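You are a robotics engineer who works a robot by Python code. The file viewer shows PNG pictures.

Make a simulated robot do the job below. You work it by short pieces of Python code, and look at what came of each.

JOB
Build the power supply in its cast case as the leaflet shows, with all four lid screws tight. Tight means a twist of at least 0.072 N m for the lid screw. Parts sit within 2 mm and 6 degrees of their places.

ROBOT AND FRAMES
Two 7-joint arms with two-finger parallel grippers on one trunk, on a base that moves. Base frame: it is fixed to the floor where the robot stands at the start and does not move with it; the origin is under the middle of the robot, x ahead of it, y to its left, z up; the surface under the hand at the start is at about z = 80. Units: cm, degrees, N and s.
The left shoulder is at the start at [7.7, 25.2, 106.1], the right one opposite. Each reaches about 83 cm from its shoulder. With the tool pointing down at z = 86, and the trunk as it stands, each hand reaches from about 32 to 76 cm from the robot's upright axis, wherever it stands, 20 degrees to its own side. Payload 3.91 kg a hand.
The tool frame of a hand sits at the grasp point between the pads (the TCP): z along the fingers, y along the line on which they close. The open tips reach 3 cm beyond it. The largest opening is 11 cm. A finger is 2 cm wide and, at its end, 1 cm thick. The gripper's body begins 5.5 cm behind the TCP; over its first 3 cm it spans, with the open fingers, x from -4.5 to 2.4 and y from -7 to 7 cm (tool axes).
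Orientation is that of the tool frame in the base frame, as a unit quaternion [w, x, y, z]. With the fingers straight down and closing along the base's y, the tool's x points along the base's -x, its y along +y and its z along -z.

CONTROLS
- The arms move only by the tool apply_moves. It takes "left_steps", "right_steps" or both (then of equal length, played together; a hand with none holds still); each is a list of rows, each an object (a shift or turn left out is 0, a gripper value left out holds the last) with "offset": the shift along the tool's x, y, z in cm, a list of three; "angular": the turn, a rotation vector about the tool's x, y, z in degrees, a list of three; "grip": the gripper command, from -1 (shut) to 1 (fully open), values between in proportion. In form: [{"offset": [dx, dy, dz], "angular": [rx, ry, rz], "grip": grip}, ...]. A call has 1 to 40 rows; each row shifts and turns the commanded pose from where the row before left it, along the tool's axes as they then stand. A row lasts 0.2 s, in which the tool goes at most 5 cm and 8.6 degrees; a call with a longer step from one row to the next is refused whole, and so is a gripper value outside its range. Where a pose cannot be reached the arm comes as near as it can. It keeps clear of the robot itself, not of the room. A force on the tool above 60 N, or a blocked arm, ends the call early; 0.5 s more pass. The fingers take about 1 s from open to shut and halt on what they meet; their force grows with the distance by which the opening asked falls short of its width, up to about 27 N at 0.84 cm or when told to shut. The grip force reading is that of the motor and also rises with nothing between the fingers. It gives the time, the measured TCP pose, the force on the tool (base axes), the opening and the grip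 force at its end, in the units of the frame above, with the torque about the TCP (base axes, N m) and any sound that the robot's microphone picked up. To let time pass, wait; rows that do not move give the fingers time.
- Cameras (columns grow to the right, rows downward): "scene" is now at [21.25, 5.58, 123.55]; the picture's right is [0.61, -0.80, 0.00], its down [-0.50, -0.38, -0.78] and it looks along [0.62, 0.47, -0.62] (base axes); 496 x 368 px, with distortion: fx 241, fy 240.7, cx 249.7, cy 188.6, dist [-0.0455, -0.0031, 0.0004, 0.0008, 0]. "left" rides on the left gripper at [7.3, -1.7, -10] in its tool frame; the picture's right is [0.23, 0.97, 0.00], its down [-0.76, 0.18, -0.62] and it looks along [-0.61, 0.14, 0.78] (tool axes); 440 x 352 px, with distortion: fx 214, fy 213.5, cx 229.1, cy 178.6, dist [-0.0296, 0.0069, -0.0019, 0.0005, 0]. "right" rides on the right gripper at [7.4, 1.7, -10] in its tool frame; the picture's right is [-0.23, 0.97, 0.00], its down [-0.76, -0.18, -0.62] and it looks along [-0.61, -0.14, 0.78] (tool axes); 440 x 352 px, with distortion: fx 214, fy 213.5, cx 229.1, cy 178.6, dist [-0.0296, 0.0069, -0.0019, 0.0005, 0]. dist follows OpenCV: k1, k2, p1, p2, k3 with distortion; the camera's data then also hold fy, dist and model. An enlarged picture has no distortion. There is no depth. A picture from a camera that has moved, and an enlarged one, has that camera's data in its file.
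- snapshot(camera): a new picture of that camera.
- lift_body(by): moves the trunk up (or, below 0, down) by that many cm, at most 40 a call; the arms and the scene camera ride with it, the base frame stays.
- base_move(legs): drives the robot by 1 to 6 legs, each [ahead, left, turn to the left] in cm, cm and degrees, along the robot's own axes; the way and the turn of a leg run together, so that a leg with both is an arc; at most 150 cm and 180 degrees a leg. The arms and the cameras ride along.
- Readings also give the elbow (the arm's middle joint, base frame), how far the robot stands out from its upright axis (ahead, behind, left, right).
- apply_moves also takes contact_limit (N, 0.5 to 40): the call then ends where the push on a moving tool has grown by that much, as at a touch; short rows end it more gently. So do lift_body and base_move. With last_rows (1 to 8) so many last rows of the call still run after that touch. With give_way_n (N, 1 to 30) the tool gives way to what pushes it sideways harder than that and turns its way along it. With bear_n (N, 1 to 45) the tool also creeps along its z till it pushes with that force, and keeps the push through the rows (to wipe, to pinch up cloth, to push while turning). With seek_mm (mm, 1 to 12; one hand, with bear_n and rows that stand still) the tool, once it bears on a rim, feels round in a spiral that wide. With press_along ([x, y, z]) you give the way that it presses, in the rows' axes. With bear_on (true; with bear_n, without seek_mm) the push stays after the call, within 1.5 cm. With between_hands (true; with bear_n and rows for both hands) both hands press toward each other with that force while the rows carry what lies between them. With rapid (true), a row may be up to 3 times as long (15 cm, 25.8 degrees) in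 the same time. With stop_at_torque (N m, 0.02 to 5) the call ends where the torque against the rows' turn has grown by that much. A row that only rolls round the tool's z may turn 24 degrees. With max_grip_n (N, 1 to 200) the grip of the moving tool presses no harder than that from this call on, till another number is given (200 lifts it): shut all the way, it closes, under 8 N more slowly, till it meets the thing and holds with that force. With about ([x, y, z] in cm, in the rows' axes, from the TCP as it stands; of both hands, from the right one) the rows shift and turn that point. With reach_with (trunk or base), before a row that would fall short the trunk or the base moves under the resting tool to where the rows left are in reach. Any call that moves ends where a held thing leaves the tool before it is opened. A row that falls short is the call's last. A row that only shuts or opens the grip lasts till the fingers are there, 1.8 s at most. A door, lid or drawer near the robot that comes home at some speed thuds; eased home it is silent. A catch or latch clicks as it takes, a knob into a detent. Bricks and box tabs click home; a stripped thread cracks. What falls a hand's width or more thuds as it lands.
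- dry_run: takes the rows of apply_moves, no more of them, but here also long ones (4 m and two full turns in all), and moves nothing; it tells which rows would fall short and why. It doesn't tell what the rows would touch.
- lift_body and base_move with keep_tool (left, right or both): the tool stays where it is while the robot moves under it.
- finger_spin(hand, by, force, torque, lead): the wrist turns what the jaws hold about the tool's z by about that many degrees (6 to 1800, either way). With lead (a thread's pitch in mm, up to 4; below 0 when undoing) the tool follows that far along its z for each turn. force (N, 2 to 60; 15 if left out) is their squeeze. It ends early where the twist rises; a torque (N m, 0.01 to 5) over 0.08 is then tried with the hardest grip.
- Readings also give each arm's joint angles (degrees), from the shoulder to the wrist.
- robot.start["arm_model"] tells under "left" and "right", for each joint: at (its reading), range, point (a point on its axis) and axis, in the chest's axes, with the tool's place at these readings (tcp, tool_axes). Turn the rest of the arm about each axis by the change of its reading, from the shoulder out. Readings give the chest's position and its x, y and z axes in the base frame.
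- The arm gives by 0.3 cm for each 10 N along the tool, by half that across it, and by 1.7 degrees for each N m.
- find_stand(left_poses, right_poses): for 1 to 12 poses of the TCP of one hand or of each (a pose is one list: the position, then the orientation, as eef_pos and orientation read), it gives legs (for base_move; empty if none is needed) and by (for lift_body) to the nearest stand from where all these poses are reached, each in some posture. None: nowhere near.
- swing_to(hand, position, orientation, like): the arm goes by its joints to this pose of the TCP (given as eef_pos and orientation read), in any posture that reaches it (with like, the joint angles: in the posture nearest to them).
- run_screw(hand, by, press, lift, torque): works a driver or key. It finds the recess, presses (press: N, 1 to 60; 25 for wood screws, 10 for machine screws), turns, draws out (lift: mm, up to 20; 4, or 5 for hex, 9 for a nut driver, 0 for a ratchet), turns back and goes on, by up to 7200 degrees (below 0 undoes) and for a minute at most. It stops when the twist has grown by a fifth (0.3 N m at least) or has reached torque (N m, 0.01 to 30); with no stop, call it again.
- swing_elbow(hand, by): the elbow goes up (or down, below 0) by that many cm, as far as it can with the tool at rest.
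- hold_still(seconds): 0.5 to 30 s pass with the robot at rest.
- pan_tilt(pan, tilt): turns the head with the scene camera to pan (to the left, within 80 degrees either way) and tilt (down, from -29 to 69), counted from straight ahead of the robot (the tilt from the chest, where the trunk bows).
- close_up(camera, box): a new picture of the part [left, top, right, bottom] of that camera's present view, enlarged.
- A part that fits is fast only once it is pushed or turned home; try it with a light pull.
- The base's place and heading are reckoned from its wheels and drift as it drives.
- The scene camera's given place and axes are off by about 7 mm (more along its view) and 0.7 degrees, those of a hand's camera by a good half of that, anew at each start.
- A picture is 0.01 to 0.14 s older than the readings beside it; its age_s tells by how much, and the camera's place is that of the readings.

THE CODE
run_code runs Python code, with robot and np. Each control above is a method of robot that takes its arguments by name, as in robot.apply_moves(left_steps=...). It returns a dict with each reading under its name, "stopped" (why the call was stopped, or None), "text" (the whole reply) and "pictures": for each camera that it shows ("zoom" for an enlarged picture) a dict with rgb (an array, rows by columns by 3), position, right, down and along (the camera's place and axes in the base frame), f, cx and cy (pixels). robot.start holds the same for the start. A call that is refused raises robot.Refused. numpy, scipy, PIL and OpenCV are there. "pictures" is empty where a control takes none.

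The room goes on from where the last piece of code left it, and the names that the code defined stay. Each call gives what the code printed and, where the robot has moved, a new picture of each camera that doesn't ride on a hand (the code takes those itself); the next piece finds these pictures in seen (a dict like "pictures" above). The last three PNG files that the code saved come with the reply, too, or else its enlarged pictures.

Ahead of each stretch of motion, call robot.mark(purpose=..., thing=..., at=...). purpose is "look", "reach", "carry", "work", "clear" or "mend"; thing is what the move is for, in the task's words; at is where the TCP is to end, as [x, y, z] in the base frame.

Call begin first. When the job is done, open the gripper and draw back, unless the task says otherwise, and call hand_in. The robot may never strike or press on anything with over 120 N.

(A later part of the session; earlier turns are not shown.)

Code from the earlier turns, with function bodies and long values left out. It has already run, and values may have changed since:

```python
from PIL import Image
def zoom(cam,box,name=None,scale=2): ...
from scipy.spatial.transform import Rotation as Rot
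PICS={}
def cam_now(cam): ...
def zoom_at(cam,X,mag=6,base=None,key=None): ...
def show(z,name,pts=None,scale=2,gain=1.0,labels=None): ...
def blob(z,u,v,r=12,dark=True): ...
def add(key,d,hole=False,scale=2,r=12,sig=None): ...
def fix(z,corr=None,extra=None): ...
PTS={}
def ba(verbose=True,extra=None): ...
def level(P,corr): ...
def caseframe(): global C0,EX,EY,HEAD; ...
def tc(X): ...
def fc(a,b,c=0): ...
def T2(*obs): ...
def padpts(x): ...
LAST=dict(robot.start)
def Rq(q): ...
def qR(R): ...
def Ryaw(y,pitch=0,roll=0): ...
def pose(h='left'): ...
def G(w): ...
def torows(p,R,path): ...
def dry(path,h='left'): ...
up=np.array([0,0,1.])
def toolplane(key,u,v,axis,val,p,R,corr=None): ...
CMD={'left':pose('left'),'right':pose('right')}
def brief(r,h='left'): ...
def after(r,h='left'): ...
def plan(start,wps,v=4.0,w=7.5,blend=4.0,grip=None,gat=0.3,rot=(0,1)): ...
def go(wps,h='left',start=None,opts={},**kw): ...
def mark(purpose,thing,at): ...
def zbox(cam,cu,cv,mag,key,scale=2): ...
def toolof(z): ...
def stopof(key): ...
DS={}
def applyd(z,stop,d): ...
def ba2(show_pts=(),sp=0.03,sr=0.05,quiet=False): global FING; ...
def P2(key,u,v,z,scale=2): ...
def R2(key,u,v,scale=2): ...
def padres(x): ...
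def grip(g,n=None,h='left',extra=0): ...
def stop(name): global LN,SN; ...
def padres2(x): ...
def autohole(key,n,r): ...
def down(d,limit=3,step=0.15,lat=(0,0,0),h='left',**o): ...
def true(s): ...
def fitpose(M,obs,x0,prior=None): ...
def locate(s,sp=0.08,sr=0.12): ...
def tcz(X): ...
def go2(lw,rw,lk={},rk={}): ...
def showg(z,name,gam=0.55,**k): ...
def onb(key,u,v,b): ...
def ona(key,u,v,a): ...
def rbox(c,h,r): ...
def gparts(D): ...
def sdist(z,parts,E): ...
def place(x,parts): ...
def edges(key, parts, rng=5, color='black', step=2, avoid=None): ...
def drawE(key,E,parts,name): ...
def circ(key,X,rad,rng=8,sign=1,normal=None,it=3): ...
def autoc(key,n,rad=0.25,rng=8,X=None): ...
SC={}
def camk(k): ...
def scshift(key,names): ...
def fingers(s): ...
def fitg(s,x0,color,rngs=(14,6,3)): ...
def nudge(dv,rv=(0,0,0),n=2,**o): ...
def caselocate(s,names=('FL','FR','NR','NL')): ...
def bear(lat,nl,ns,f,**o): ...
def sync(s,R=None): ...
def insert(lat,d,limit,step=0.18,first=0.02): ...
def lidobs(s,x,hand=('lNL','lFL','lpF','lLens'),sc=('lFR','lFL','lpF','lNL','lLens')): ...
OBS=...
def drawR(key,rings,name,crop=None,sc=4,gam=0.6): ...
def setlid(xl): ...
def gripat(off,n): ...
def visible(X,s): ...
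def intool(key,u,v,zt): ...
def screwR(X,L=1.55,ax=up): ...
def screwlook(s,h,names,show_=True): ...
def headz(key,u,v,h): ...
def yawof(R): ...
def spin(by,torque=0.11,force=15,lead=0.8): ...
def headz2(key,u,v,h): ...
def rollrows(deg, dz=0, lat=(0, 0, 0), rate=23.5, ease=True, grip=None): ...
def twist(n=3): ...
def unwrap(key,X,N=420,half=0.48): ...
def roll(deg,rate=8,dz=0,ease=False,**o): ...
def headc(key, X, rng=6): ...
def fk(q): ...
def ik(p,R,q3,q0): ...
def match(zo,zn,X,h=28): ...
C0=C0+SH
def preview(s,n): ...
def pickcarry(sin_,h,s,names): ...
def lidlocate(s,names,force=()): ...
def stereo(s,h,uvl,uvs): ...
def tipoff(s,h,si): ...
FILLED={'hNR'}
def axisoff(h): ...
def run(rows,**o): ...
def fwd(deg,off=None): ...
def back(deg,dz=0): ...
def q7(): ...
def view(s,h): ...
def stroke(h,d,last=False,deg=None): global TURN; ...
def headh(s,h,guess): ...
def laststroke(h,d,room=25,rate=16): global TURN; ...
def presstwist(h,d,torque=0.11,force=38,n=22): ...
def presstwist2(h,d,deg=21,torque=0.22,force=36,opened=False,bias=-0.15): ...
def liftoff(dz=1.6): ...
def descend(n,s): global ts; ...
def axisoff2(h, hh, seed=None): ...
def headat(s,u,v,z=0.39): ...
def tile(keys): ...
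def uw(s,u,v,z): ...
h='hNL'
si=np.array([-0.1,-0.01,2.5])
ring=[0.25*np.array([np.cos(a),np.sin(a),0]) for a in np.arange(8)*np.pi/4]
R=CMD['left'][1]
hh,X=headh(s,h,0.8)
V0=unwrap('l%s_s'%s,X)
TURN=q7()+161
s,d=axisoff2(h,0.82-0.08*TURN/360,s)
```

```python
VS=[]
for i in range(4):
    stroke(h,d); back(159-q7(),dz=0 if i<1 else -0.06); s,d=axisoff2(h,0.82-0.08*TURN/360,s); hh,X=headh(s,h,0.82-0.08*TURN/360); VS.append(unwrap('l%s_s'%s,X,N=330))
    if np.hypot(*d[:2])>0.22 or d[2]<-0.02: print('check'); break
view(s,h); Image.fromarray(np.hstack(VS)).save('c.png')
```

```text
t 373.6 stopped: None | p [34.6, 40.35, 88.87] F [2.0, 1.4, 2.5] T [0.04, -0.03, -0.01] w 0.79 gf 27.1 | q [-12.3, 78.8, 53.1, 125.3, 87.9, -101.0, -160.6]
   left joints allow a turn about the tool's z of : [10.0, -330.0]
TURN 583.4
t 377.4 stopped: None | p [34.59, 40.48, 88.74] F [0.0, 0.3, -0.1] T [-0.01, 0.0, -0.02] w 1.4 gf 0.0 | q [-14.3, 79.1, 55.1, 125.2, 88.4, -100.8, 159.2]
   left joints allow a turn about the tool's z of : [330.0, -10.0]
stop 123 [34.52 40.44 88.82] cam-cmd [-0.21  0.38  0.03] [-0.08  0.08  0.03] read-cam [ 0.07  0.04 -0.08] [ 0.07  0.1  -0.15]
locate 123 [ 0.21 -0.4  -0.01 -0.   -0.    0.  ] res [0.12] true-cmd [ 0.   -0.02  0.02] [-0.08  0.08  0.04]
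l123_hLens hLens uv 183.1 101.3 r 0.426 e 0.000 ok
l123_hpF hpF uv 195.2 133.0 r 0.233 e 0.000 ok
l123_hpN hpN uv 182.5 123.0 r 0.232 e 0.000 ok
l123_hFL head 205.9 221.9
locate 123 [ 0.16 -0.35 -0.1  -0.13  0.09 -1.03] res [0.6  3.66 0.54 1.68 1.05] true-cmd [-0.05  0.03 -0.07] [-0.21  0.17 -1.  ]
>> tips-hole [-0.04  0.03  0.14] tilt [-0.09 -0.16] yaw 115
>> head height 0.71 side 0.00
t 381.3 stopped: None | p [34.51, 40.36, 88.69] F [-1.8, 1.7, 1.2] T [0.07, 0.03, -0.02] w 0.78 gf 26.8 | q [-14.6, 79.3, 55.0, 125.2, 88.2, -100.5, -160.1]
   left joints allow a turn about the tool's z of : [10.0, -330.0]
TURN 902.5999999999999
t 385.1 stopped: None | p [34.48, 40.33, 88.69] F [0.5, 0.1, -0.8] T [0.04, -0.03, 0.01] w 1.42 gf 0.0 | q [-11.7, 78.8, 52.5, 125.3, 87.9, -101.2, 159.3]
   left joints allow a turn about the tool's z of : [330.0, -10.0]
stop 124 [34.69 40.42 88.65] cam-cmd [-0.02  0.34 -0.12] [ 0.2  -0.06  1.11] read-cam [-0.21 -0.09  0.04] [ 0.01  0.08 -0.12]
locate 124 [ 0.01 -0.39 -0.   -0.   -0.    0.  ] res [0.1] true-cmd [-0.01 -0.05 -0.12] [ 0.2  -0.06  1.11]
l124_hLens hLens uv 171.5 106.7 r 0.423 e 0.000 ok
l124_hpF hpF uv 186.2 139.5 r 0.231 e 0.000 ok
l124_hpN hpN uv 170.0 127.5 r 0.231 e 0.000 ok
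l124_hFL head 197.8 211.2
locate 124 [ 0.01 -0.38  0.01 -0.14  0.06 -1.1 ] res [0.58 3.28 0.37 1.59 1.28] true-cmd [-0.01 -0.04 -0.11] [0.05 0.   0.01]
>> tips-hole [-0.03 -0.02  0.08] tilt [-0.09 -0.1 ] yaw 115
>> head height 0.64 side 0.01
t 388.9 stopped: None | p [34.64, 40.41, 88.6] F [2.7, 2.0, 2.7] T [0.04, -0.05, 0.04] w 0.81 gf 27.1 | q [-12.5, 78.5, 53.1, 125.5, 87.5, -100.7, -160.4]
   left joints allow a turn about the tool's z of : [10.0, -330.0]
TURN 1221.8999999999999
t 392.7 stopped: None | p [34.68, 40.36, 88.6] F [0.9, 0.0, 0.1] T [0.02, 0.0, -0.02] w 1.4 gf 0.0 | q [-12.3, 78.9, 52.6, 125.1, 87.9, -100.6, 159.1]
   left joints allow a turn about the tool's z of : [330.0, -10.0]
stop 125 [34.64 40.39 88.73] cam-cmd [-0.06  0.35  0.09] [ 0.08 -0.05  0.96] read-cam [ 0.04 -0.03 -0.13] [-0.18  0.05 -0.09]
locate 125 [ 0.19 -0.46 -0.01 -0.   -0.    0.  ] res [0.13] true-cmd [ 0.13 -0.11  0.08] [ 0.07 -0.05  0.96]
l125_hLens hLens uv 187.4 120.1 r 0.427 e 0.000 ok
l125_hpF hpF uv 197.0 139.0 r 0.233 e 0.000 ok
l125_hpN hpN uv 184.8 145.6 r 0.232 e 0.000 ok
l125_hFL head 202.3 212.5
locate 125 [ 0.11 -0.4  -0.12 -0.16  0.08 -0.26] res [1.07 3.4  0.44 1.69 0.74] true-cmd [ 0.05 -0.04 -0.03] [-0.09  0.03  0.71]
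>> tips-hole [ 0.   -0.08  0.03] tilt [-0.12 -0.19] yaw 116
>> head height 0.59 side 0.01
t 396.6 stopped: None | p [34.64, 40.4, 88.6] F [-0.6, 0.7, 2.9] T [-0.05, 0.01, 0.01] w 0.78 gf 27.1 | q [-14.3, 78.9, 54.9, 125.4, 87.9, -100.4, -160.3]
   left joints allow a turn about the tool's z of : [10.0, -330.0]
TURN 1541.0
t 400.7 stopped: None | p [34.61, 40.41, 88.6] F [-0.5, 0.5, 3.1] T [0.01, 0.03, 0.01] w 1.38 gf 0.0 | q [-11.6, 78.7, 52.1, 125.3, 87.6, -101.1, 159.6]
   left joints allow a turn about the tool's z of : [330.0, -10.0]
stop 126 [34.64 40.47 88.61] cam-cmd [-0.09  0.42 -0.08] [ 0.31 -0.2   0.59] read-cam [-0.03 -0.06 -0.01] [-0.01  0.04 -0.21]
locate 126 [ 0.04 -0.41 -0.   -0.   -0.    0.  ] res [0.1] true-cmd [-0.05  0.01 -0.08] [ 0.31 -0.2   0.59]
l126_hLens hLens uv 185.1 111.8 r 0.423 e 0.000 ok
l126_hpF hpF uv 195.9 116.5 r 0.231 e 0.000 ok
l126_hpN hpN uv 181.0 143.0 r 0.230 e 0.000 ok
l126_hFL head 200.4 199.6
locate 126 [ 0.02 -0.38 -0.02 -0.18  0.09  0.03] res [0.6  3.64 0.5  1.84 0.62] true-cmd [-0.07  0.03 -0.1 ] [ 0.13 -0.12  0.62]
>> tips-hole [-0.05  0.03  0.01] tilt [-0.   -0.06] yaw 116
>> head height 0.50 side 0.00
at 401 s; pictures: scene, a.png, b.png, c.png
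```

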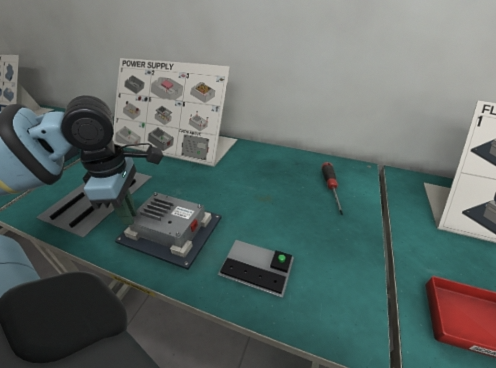

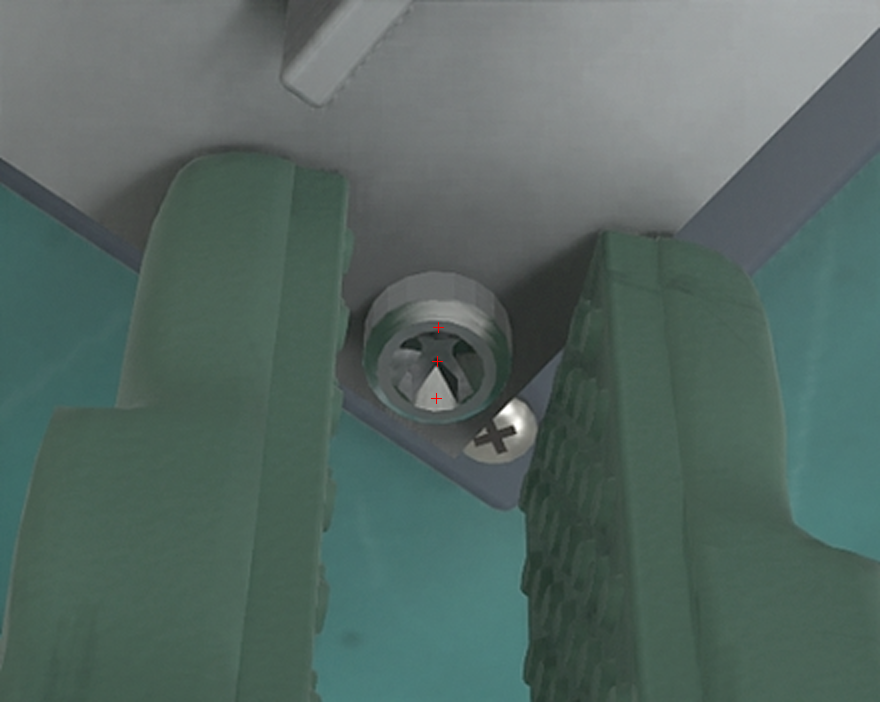

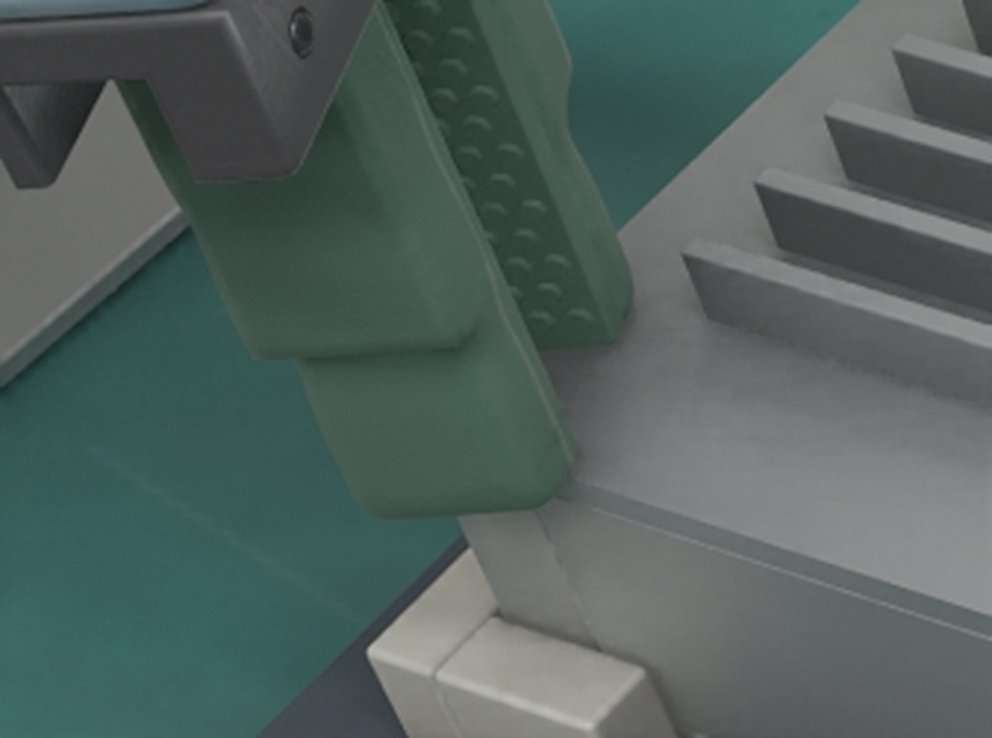

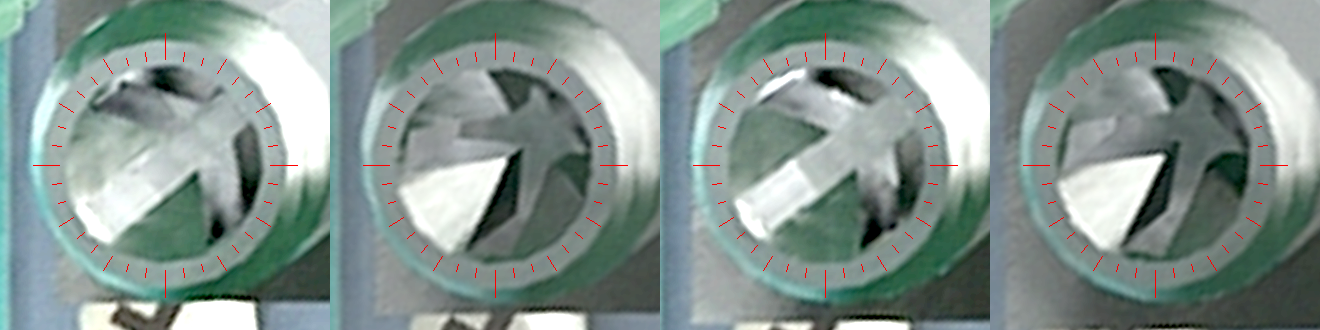

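```python
p,R=CMD['left']; off=-d*[0.7,0.7,0]+up*0.15; CMD['left']=(p+off,R)
rows=[dict(offset=[float(v) for v in R.T@off]),dict(grip=-1)]+[dict(angular=[0,0,float(a)],offset=[0,0,0.002]) for a in [10]+[23]*10+[18,13,10,8,7,6,6,6,5,4]]
run(rows); CMD['left']=(CMD['left'][0],R@Rot.from_euler('z',323,degrees=True).as_matrix()); TURN+=323
s,d=axisoff2(h,0.39,s); hh,X=headh(s,h,0.39); V1=unwrap('l%s_s'%s,X); view(s,h); Image.fromarray(V1).save('c.png')
```

```text
t 406.3 stopped: None | p [34.66, 40.42, 88.62] F [-0.3, 0.4, 0.3] T [0.02, 0.02, -0.01] w 0.78 gf 27.1 | q [-13.4, 79.1, 53.9, 125.2, 88.1, -100.7, -163.4]
   left joints allow a turn about the tool's z of : [0.0, -330.0]
stop 127 [34.66 40.45 88.53] cam-cmd [-0.04  0.38 -0.21] [ 0.14  0.1  -0.14] read-cam [-0.   -0.03  0.09] [ 0.04  0.   -0.19]
locate 127 [-0.23 -0.34  0.   -0.    0.   -0.  ] res [0.1] true-cmd [-0.26  0.03 -0.2 ] [ 0.14  0.1  -0.14]
l127_hLens hLens uv 189.3 180.2 r 0.420 e 0.000 ok
l127_hpN hpN uv 188.9 179.4 r 0.229 e 0.003 ok
l127_hNR head 255.4 175.6
l127_hFL head 177.4 47.1
locate 127 [-0.06 -0.43 -0.04 -0.08  0.13  0.74] res [7.68 5.48 0.89 4.1  5.33] true-cmd [-0.1  -0.06 -0.25] [0.06 0.23 0.6 ]
>> tips-hole [-0.18 -0.06 -0.09] tilt [-0.23 -0.  ] yaw 154
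>> head height 0.10 side 0.09
at 406 s; pictures: scene, a.png, b.png, c.png
```

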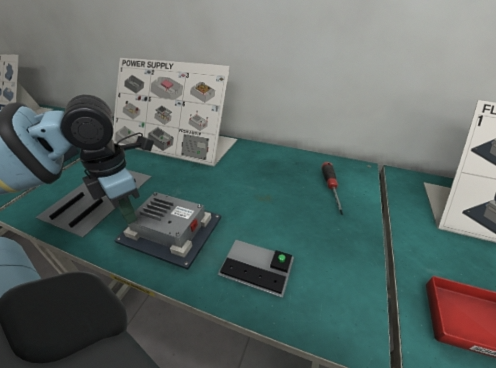

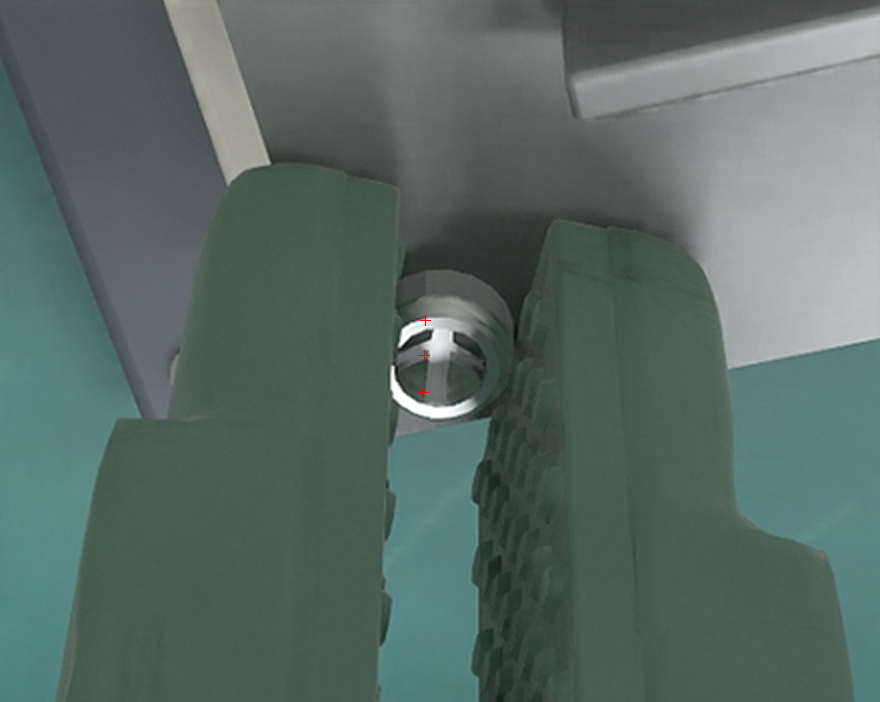

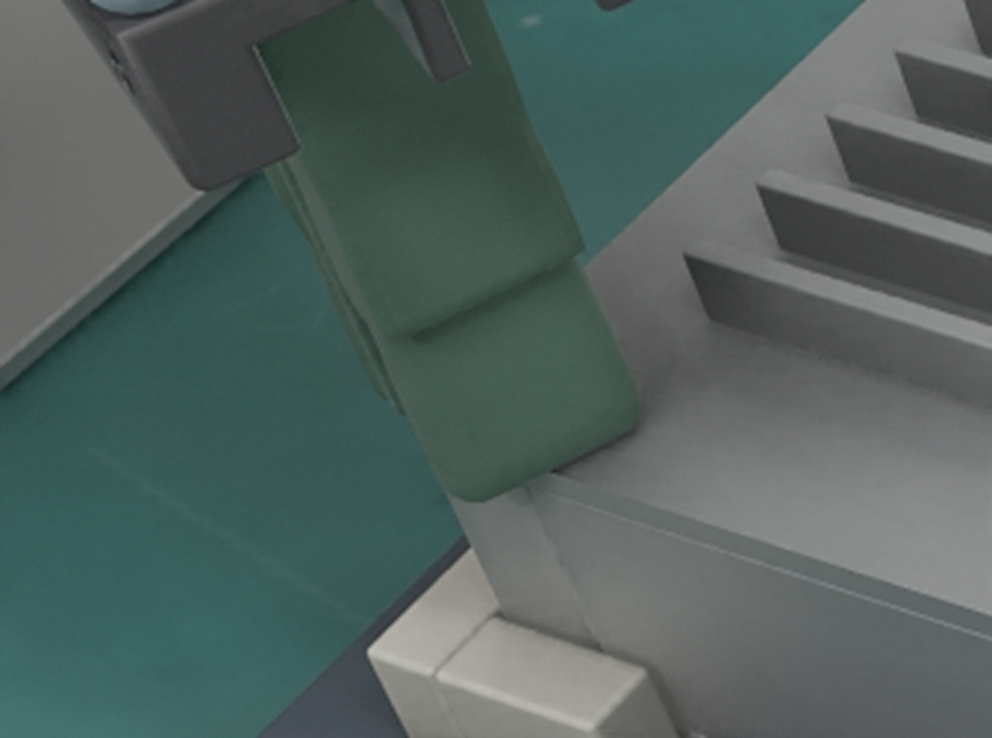

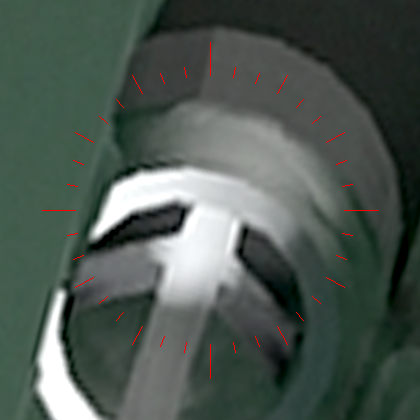

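```python
add('l127_s',{'cur':(439,368)},sig=1); OBS.pop(('l127_hNR','hNRtop')); OBS.pop(('l127_hFL','hFLtop'))
p,R=locate('127',sp=np.array([.3,.3,.09]),sr=np.array([.12,.12,.6])); d=p+R@[-0.1,0,2.98]-PTS[h]; print(tc(d+C0)); CMD['left']=(p,R)
V1=unwrap('l127_s',headat('127',439,368))
assert np.hypot(*d[:2])<0.2
# open, rise over the head while the wrist turns back, shut
off=-d*[1,1,0]+up*(0.65-d[2]); Rb=R@Rot.from_euler('z',-70,degrees=True).as_matrix()
rows=[dict(grip=G(1.3)),dict(offset=[float(v) for v in R.T@off],angular=[0,0,-8.]),dict(angular=[0,0,-22.]),dict(angular=[0,0,-23.],grip=-1),dict(angular=[0,0,-17.])]
run(rows); CMD['left']=(p+off,Rb); assert LAST['left_width']<0.2
y0=yawof(pose()[1])
r=robot.apply_moves(left_steps=[dict(offset=[0,0,0])]*5+[dict(angular=[0,0,3.0])]*18,bear_n=38,stop_at_torque=0.11); after(r); print('>> turned %.1f'%((y0-yawof(pose()[1])+20)%360-20)); CMD['left']=pose()
stop('59'); zoom_at('scene',PTS[h]+up*0.7,10,fix(SN),'s59_s'); showg(fix(PICS['s59_s']),'b.png',0.75); Image.fromarray(np.hstack([V0,V1])).save('c.png')
```

```text
locate 127 [ 0.04 -0.33  0.02 -0.23  0.01  0.3 ] res [1.21 1.26 1.42] true-cmd [0.1  0.1  0.06] [-0.15 -0.13 -0.44]
[-0.05  0.   -0.02]
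t 408.4 stopped: None | p [34.55, 40.41, 89.39] F [0.0, 0.5, 0.8] T [-0.03, 0.01, 0.02] w 0.0 gf 21.6 | q [-12.7, 79.3, 54.6, 125.1, 88.9, -101.7, -93.4]
   left joints allow a turn about the tool's z of : [70.0, -260.0]
t 410.4 stopped: stopped in row 8 (left hand): the torque grew by the amount asked; the commanded pose is now the measured one | p [34.8, 40.51, 89.07] F [1.8, -0.1, 3.0] T [0.02, -0.04, 0.02] w 0.0 gf 20.8 | q [-12.4, 79.3, 53.6, 125.2, 87.6, -101.1, -97.4]
   left joints allow a turn about the tool's z of : [70.0, -270.0]
   stopped in row 8 (left hand) : the torque grew by the amount asked; the commanded pose is now the measured one
>> turned 4.2
stop 59 [34.84 40.53 89.06] cam-cmd [ 0.04  0.02 -0.01] [-0.13  0.03  0.19] read-cam [-0.04 -0.02  0.01] [ 0.13 -0.03 -0.19]
at 410 s; pictures: scene, b.png, c.png
```

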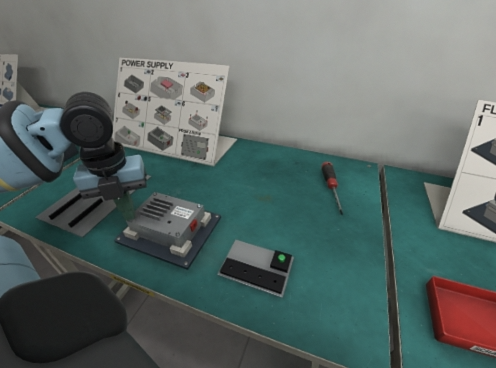

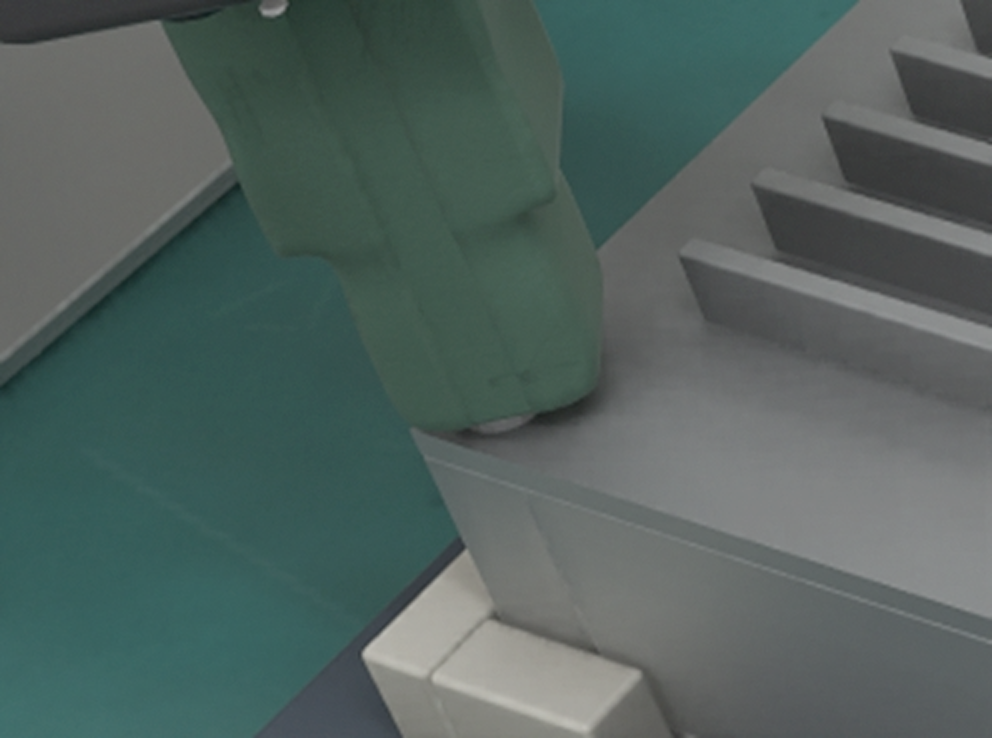

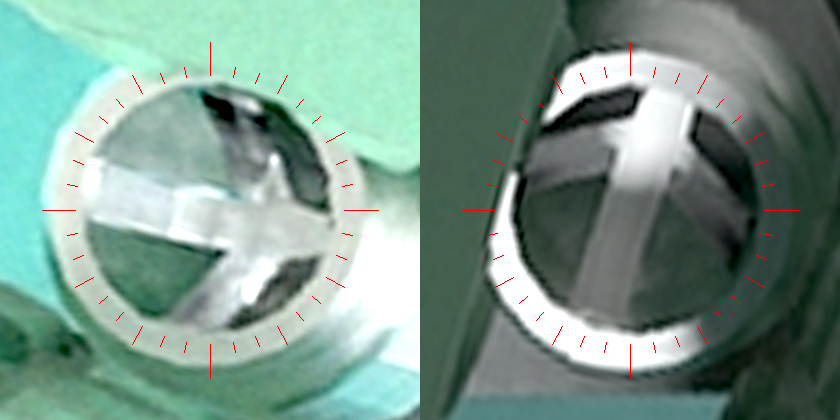

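```python
y0=yawof(pose()[1]); R=pose()[1]
lat=R.T@(-0.3*np.array([1,0.3,0])); 
r=robot.apply_moves(left_steps=[dict(offset=[float(v) for v in lat/2])]*2+[dict(offset=[0,0,0])]*2+[dict(angular=[0,0,3.0])]*9,bear_n=38,stop_at_torque=0.2); after(r); print('>> turned %.1f'%((y0-yawof(pose()[1])+20)%360-20)); CMD['left']=pose()
mark('clear','lid screw',CMD['left'][0]+up*2.0)
dz=2.0+(0 if r['stopped'] else 1.6)
run([dict(offset=[0,0,-dz*0.3]),dict(offset=[0,0,-dz*0.45]),dict(offset=[0,0,-dz*0.25],grip=G(2.2))]); CMD['left']=pose()
s='60'; stop(s); DS[s]=DS['127'].copy(); p,R=lidlocate(s,('hLens','hpN','hpF')); k='l%s_s'%s; zoom_at('left',PTS[h]+up*0.39,6,fix(LN),k); zoom_at('scene',PTS[h]+up*0.7,10,fix(SN),'s60_s'); hh,X=headh(s,h,0.39); V2=unwrap(k,X)
view(s,h); Image.fromarray(np.hstack([V0,V1,V2])).save('c.png')
```

```text
t 414.6 stopped: None | p [34.72, 40.24, 88.93] F [4.2, -1.0, 37.6] T [-0.04, 0.0, 0.08] w 0.0 gf 21.1 | q [-11.9, 78.8, 52.9, 125.8, 86.8, -100.7, -123.8]
   left joints allow a turn about the tool's z of : [40.0, -290.0]
>> turned 26.5
t 415.6 stopped: None | p [34.29, 40.54, 90.99] F [0.4, 0.1, -0.8] T [0.01, 0.0, 0.01] w 2.22 gf 0.1 | q [-9.7, 79.0, 55.1, 125.9, 89.6, -104.7, -123.6]
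   left joints allow a turn about the tool's z of : [40.0, -290.0]
stop 60 [34.39 40.49 90.93] cam-cmd [ 0.1  -0.05 -0.06] [ 0.16 -0.03  0.15] read-cam [-0.1   0.05  0.06] [-0.16  0.03 -0.15]
l60_hLens hLens uv 197.1 167.8 r 0.423 e 0.001 ok
l60_hpN hpN uv 197.8 167.9 r 0.231 e 0.003 ok
l60_hpF hpF uv 189.7 163.7 r 0.231 e 0.000 ok
locate 60 [ 0.16 -0.4   0.02 -0.02 -0.    0.07] res [1.23 1.03 0.24] true-cmd [ 0.26 -0.45 -0.04] [ 0.14 -0.03  0.21]
>> head height 0.42 side 0.02
at 416 s; pictures: scene, a.png, b.png, c.png
```

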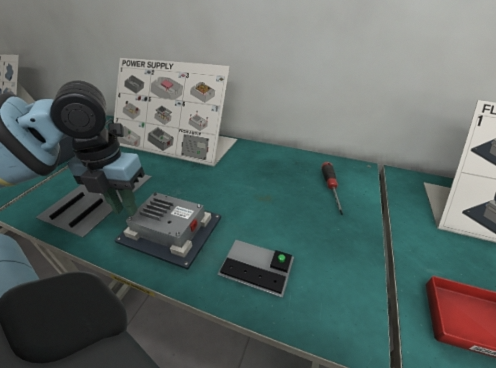

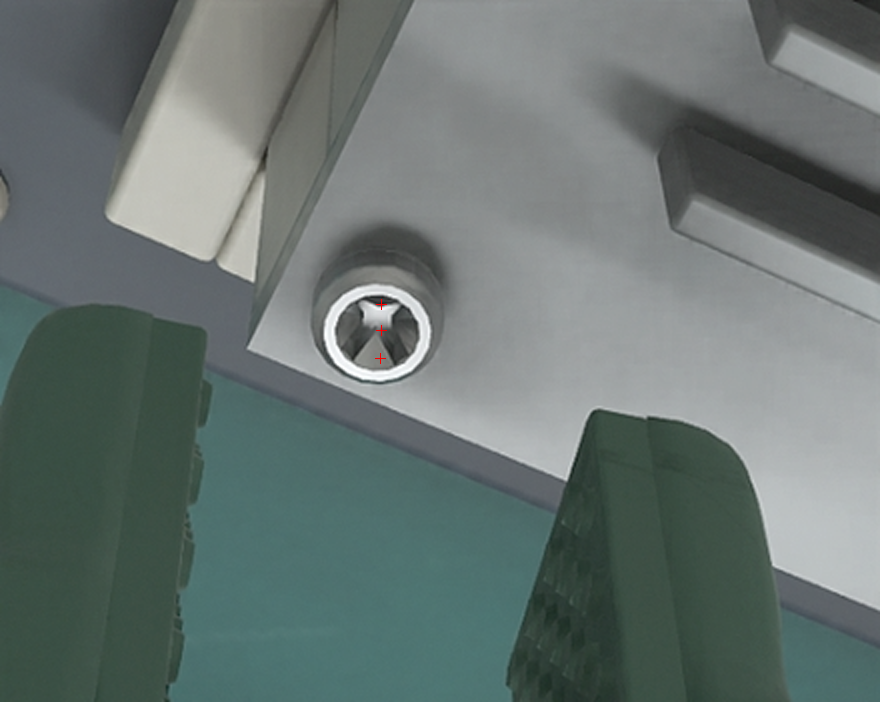

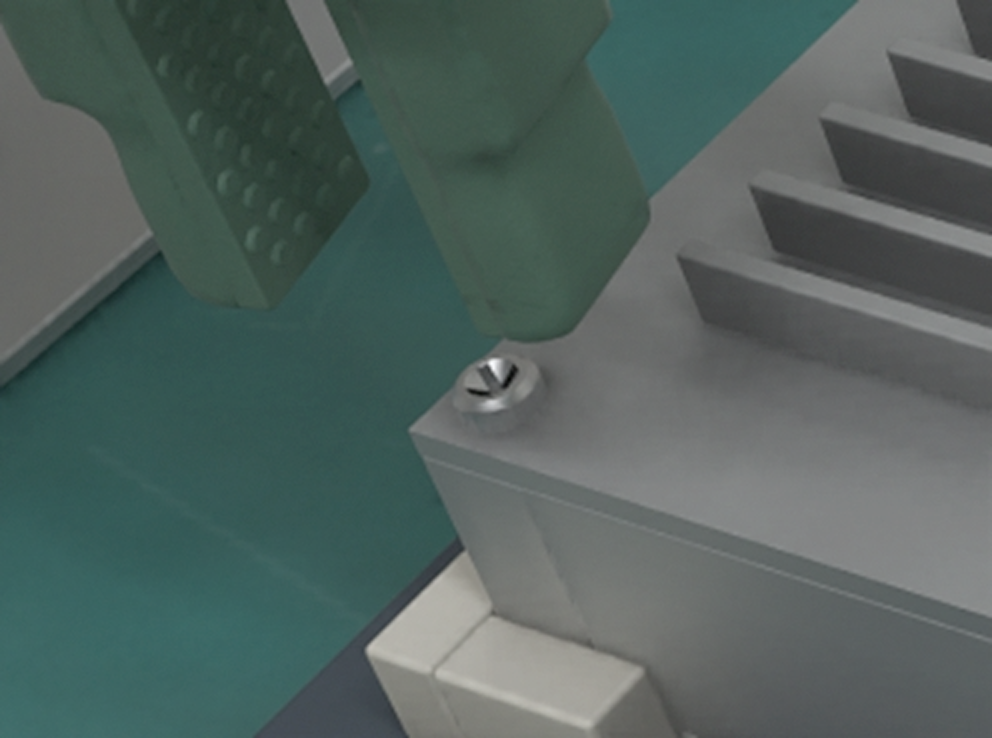

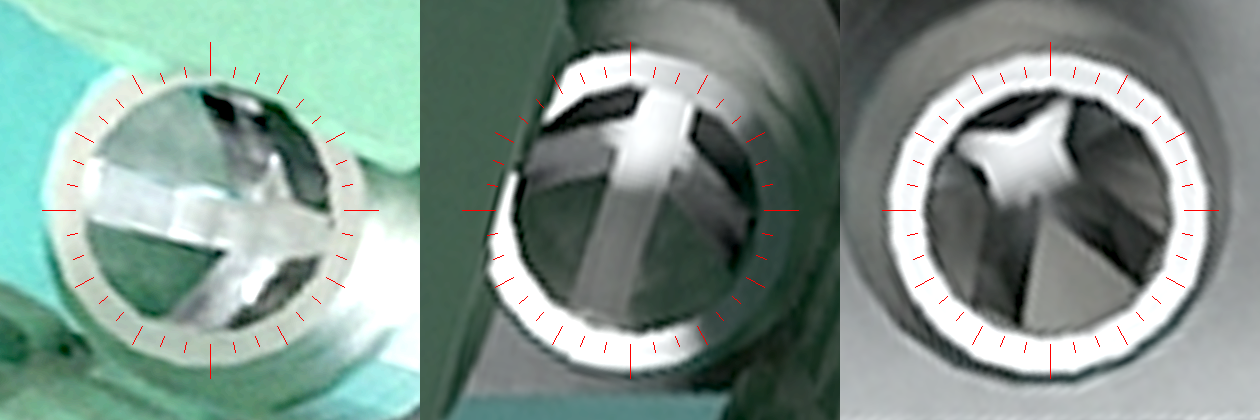

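```python
FILLED.add('hNL'); CMD['left']=true('60'); h='hNR'; Rn=Ryaw(HEAD-128)
tp=PTS[h]+up*(2.98+0.8)-Rn@[-0.1,0,0]
mark('reach','lid screw',tp-up*0.4)
go([(tp+up*1.3+EY*1.5,None),(tp,Rn)],blend=2.5,v=3,grip=-1,gat=0.1)
s='61'; stop(s); DS[s]=np.zeros(6); DS[s][:2]=[0.05,-0.25]; p,R=lidlocate(s,('hLens','hpN','hpF')); d=p+R@[-0.1,0,2.98]-PTS[h]; print(tc(d+C0)); CMD['left']=(p,R)
zoom_at('scene',PTS[h]+up*0.7,10,fix(SN),'s61_s'); zoom_at('left',PTS[h]+up*0.39,4,fix(LN),'l61_s'); view(s,h)
```

```text
t 417.6 stopped: None | p [37.84, 29.12, 89.64] F [0.2, 0.4, 0.9] T [0.02, 0.0, 0.02] w 0.0 gf 21.1 | q [-13.6, 101.6, 47.1, 131.0, 96.5, -85.0, -62.3]
   left joints allow a turn about the tool's z of : [110.0, -230.0]
8 rows; read-aim [-0.34  0.33  0.27] [-0.16  0.03 -0.33]
stop 61 [37.96 29.1  89.57] cam-cmd [-0.22  0.31  0.19] [-0.04 -0.01 -0.06] read-cam [-0.12  0.02  0.07] [-0.12  0.04 -0.27]
l61_hLens hLens uv 206.4 161.7 r 0.421 e 0.000 ok
l61_hpN hpN uv 207.6 162.8 r 0.230 e 0.001 ok
locate 61 [ 0.16 -0.2   0.07 -0.01 -0.    0.19] res [0.12 0.19] true-cmd [-0.05  0.11  0.26] [-0.05 -0.01  0.13]
[-0.02  0.12  1.06]
at 418 s; pictures: scene, a.png, b.png
```

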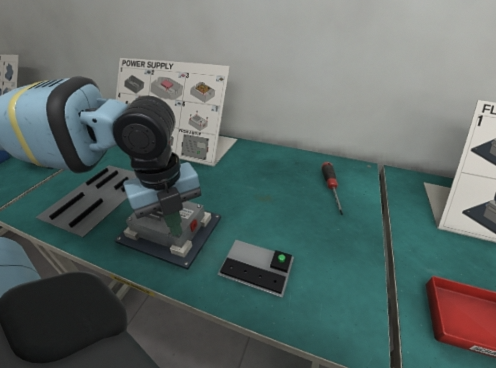

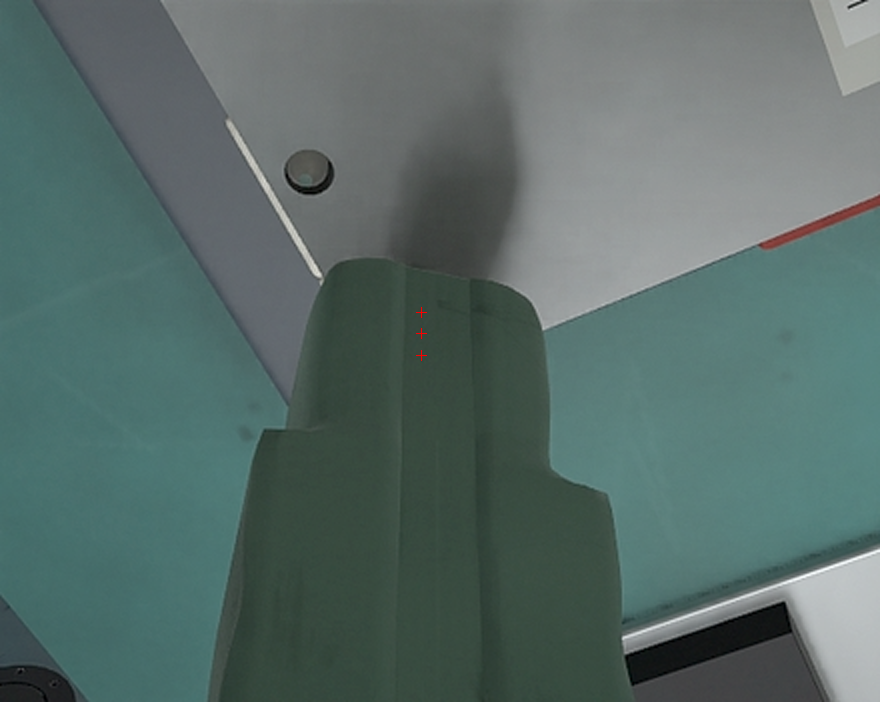

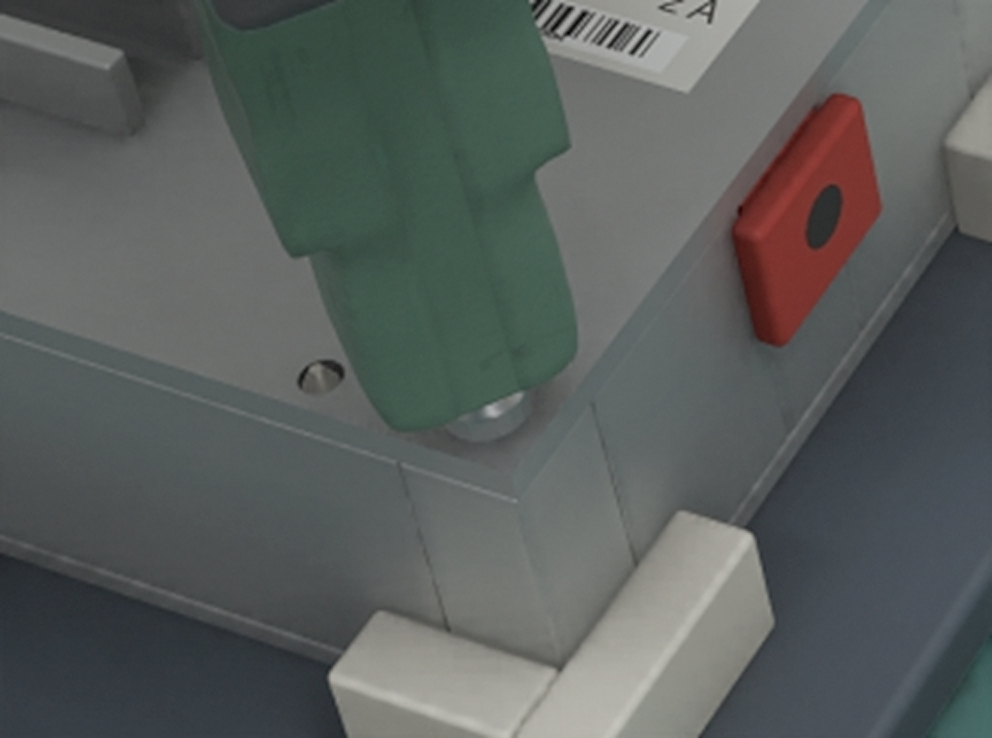

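```python
mark('work','lid screw',tp-up*0.4)
y0=yawof(pose()[1]); R=CMD['left'][1]; lat=R.T@(-d*[1,1,0]-0.12*EX)
r=robot.apply_moves(left_steps=[dict(offset=[float(v) for v in lat+[0,0,0.3]])]+[dict(offset=[0,0,0])]*4+[dict(angular=[0,0,3.0])]*9,bear_n=38,stop_at_torque=0.2); after(r); print('>> turned %.1f'%((y0-yawof(pose()[1])+20)%360-20)); CMD['left']=pose()
mark('clear','lid screw',CMD['left'][0]+up*2.0)
dz=2.0+(0 if r['stopped'] else 1.6)
run([dict(offset=[0,0,-dz*0.3]),dict(offset=[0,0,-dz*0.45]),dict(offset=[0,0,-dz*0.25],grip=G(2.4))]); CMD['left']=pose()
s='62'; stop(s); DS[s]=DS['61'].copy(); p,R=lidlocate(s,('hLens','hpN','hpF')); k='l%s_s'%s; zoom_at('left',PTS[h]+up*0.39,6,fix(LN),k); zoom_at('scene',PTS['lens']-up*0.5,10,fix(SN),'s62_s'); hh,X=headh(s,h,0.39); W2=unwrap(k,X)
view(s,h); Image.fromarray(np.hstack([uw('44',659-440,921-702,0.39),W2])).save('c.png')
```

```text
t 421.9 stopped: None | p [37.9, 28.91, 88.92] F [-1.9, 4.8, 37.1] T [0.11, 0.07, 0.03] w 0.0 gf 21.2 | q [-13.5, 102.0, 45.5, 131.1, 95.2, -83.5, -88.7]
   left joints allow a turn about the tool's z of : [80.0, -260.0]
>> turned 26.6
t 423.0 stopped: None | p [37.85, 28.96, 91.03] F [0.6, -1.1, 0.0] T [0.02, 0.01, -0.01] w 2.4 gf 0.1 | q [-10.5, 102.3, 46.5, 130.5, 99.0, -86.6, -89.2]
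   left joints allow a turn about the tool's z of : [80.0, -260.0]
stop 62 [38.01 28.97 91.01] cam-cmd [ 0.16  0.01 -0.02] [ 0.09 -0.03  0.02] read-cam [-0.16 -0.01  0.02] [-0.09  0.03 -0.02]
l62_hLens hLens uv 208.1 174.1 r 0.425 e 0.000 ok
l62_hpN hpN uv 207.8 173.3 r 0.232 e 0.003 ok
locate 62 [ 0.16 -0.14  0.02 -0.01 -0.01  0.5 ] res [0.29 0.38] true-cmd [ 0.33 -0.13  0.01] [ 0.08 -0.04  0.52]
>> head height 0.43 side 0.02
at 423 s; pictures: scene, a.png, b.png, c.png
```

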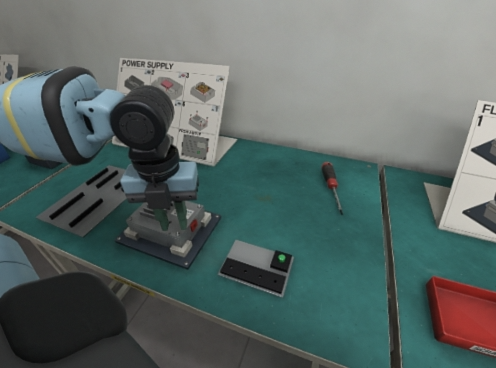

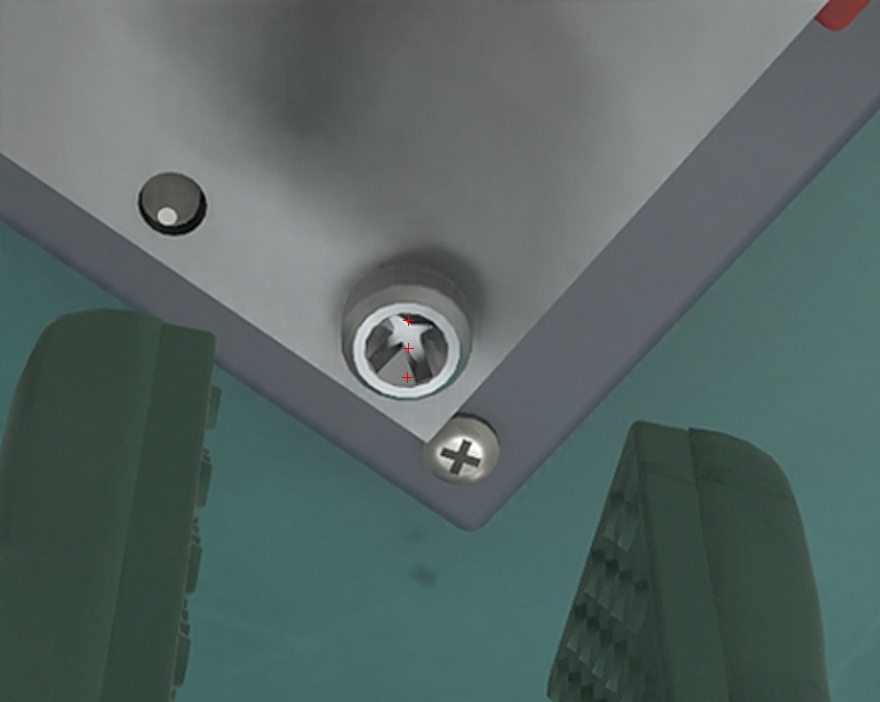

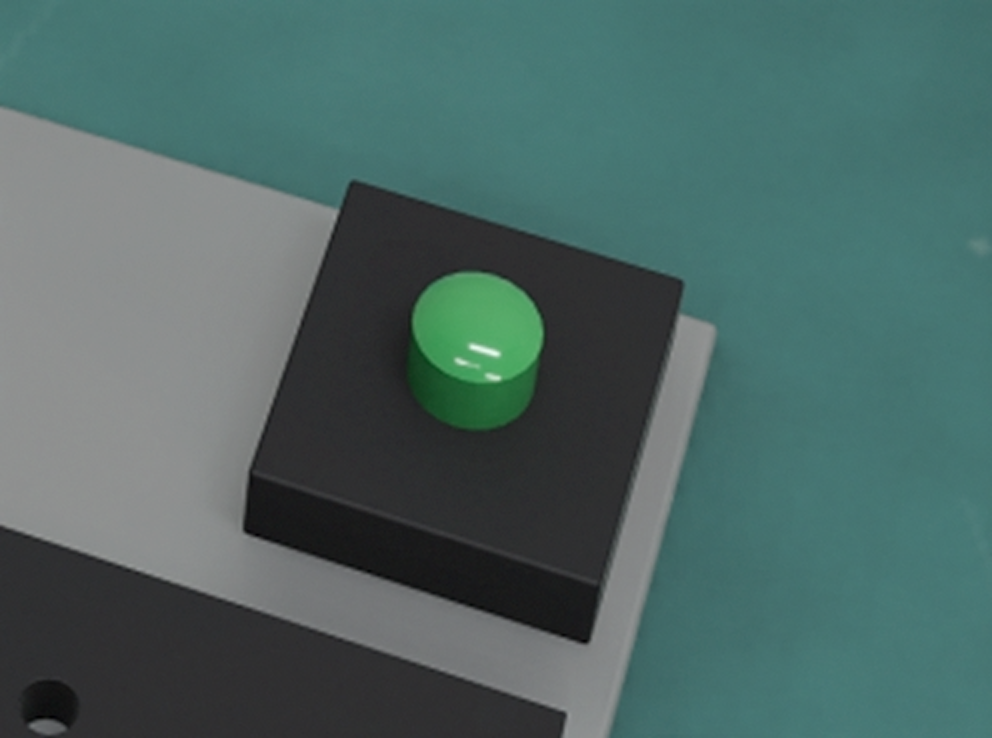

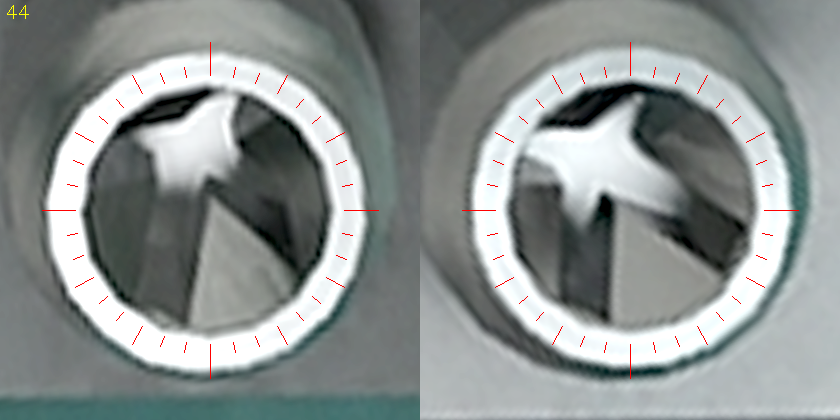

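```python
CMD['left']=true('62')
print({k:tc(PTS[k]) for k in ['hLens','hNR','hNL','hFR','hpN','lens','lbNR','lbFR','lbNL','lbFL']})
print([k for k in PICS if 'leaf' in k.lower()])
Rl=Ryaw(HEAD-112); tl=PTS['lens']*[1,1,0]+up*(81.4+0.2+2.98)-Rl@[-0.1,0,0]; pre=tl+up*1.5; p0=CMD['left'][0]
path=plan(CMD['left'],[(p0+up*0.2-EY*5+EX*1,None),(pre+up*3,None),(pre,Rl)],blend=3,rot=(0.0,0.9))
rows=torows(*CMD['left'],path); print(len(rows),robot.dry_run(left_steps=rows)['text'])
z=zoom_at('left',PTS['hLens'],2.5,fix(LN),'l62_w'); showg(camk('l62_w'),'a.png',0.8,pts=[PTS['hLens']+EY*t for t in (0,1,2,3)])
z=zoom('scene',[112,52,236,168]); show(z,'b.png')
```

```text
{'hLens': array([-1.94, -2.4 ,  0.4 ]), 'hNR': array([-4.21, -6.01,  0.4 ]), 'hNL': array([-4.27,  5.95,  0.4 ]), 'hFR': array([ 4.36, -5.95,  0.4 ]), 'hpN': array([-4.52, -4.22,  0.4 ]), 'lens': array([  0.28, -26.3 ,  -2.94]), 'lbNR': array([ -1.57, -28.06,  -3.78]), 'lbFR': array([  2.19, -28.08,  -3.84]), 'lbNL': array([ -1.56, -24.54,  -3.81]), 'lbFL': array([  2.13, -24.52,  -3.79])}
[]
9 every row is in reach
at 423 s; pictures: scene, a.png, b.png
```

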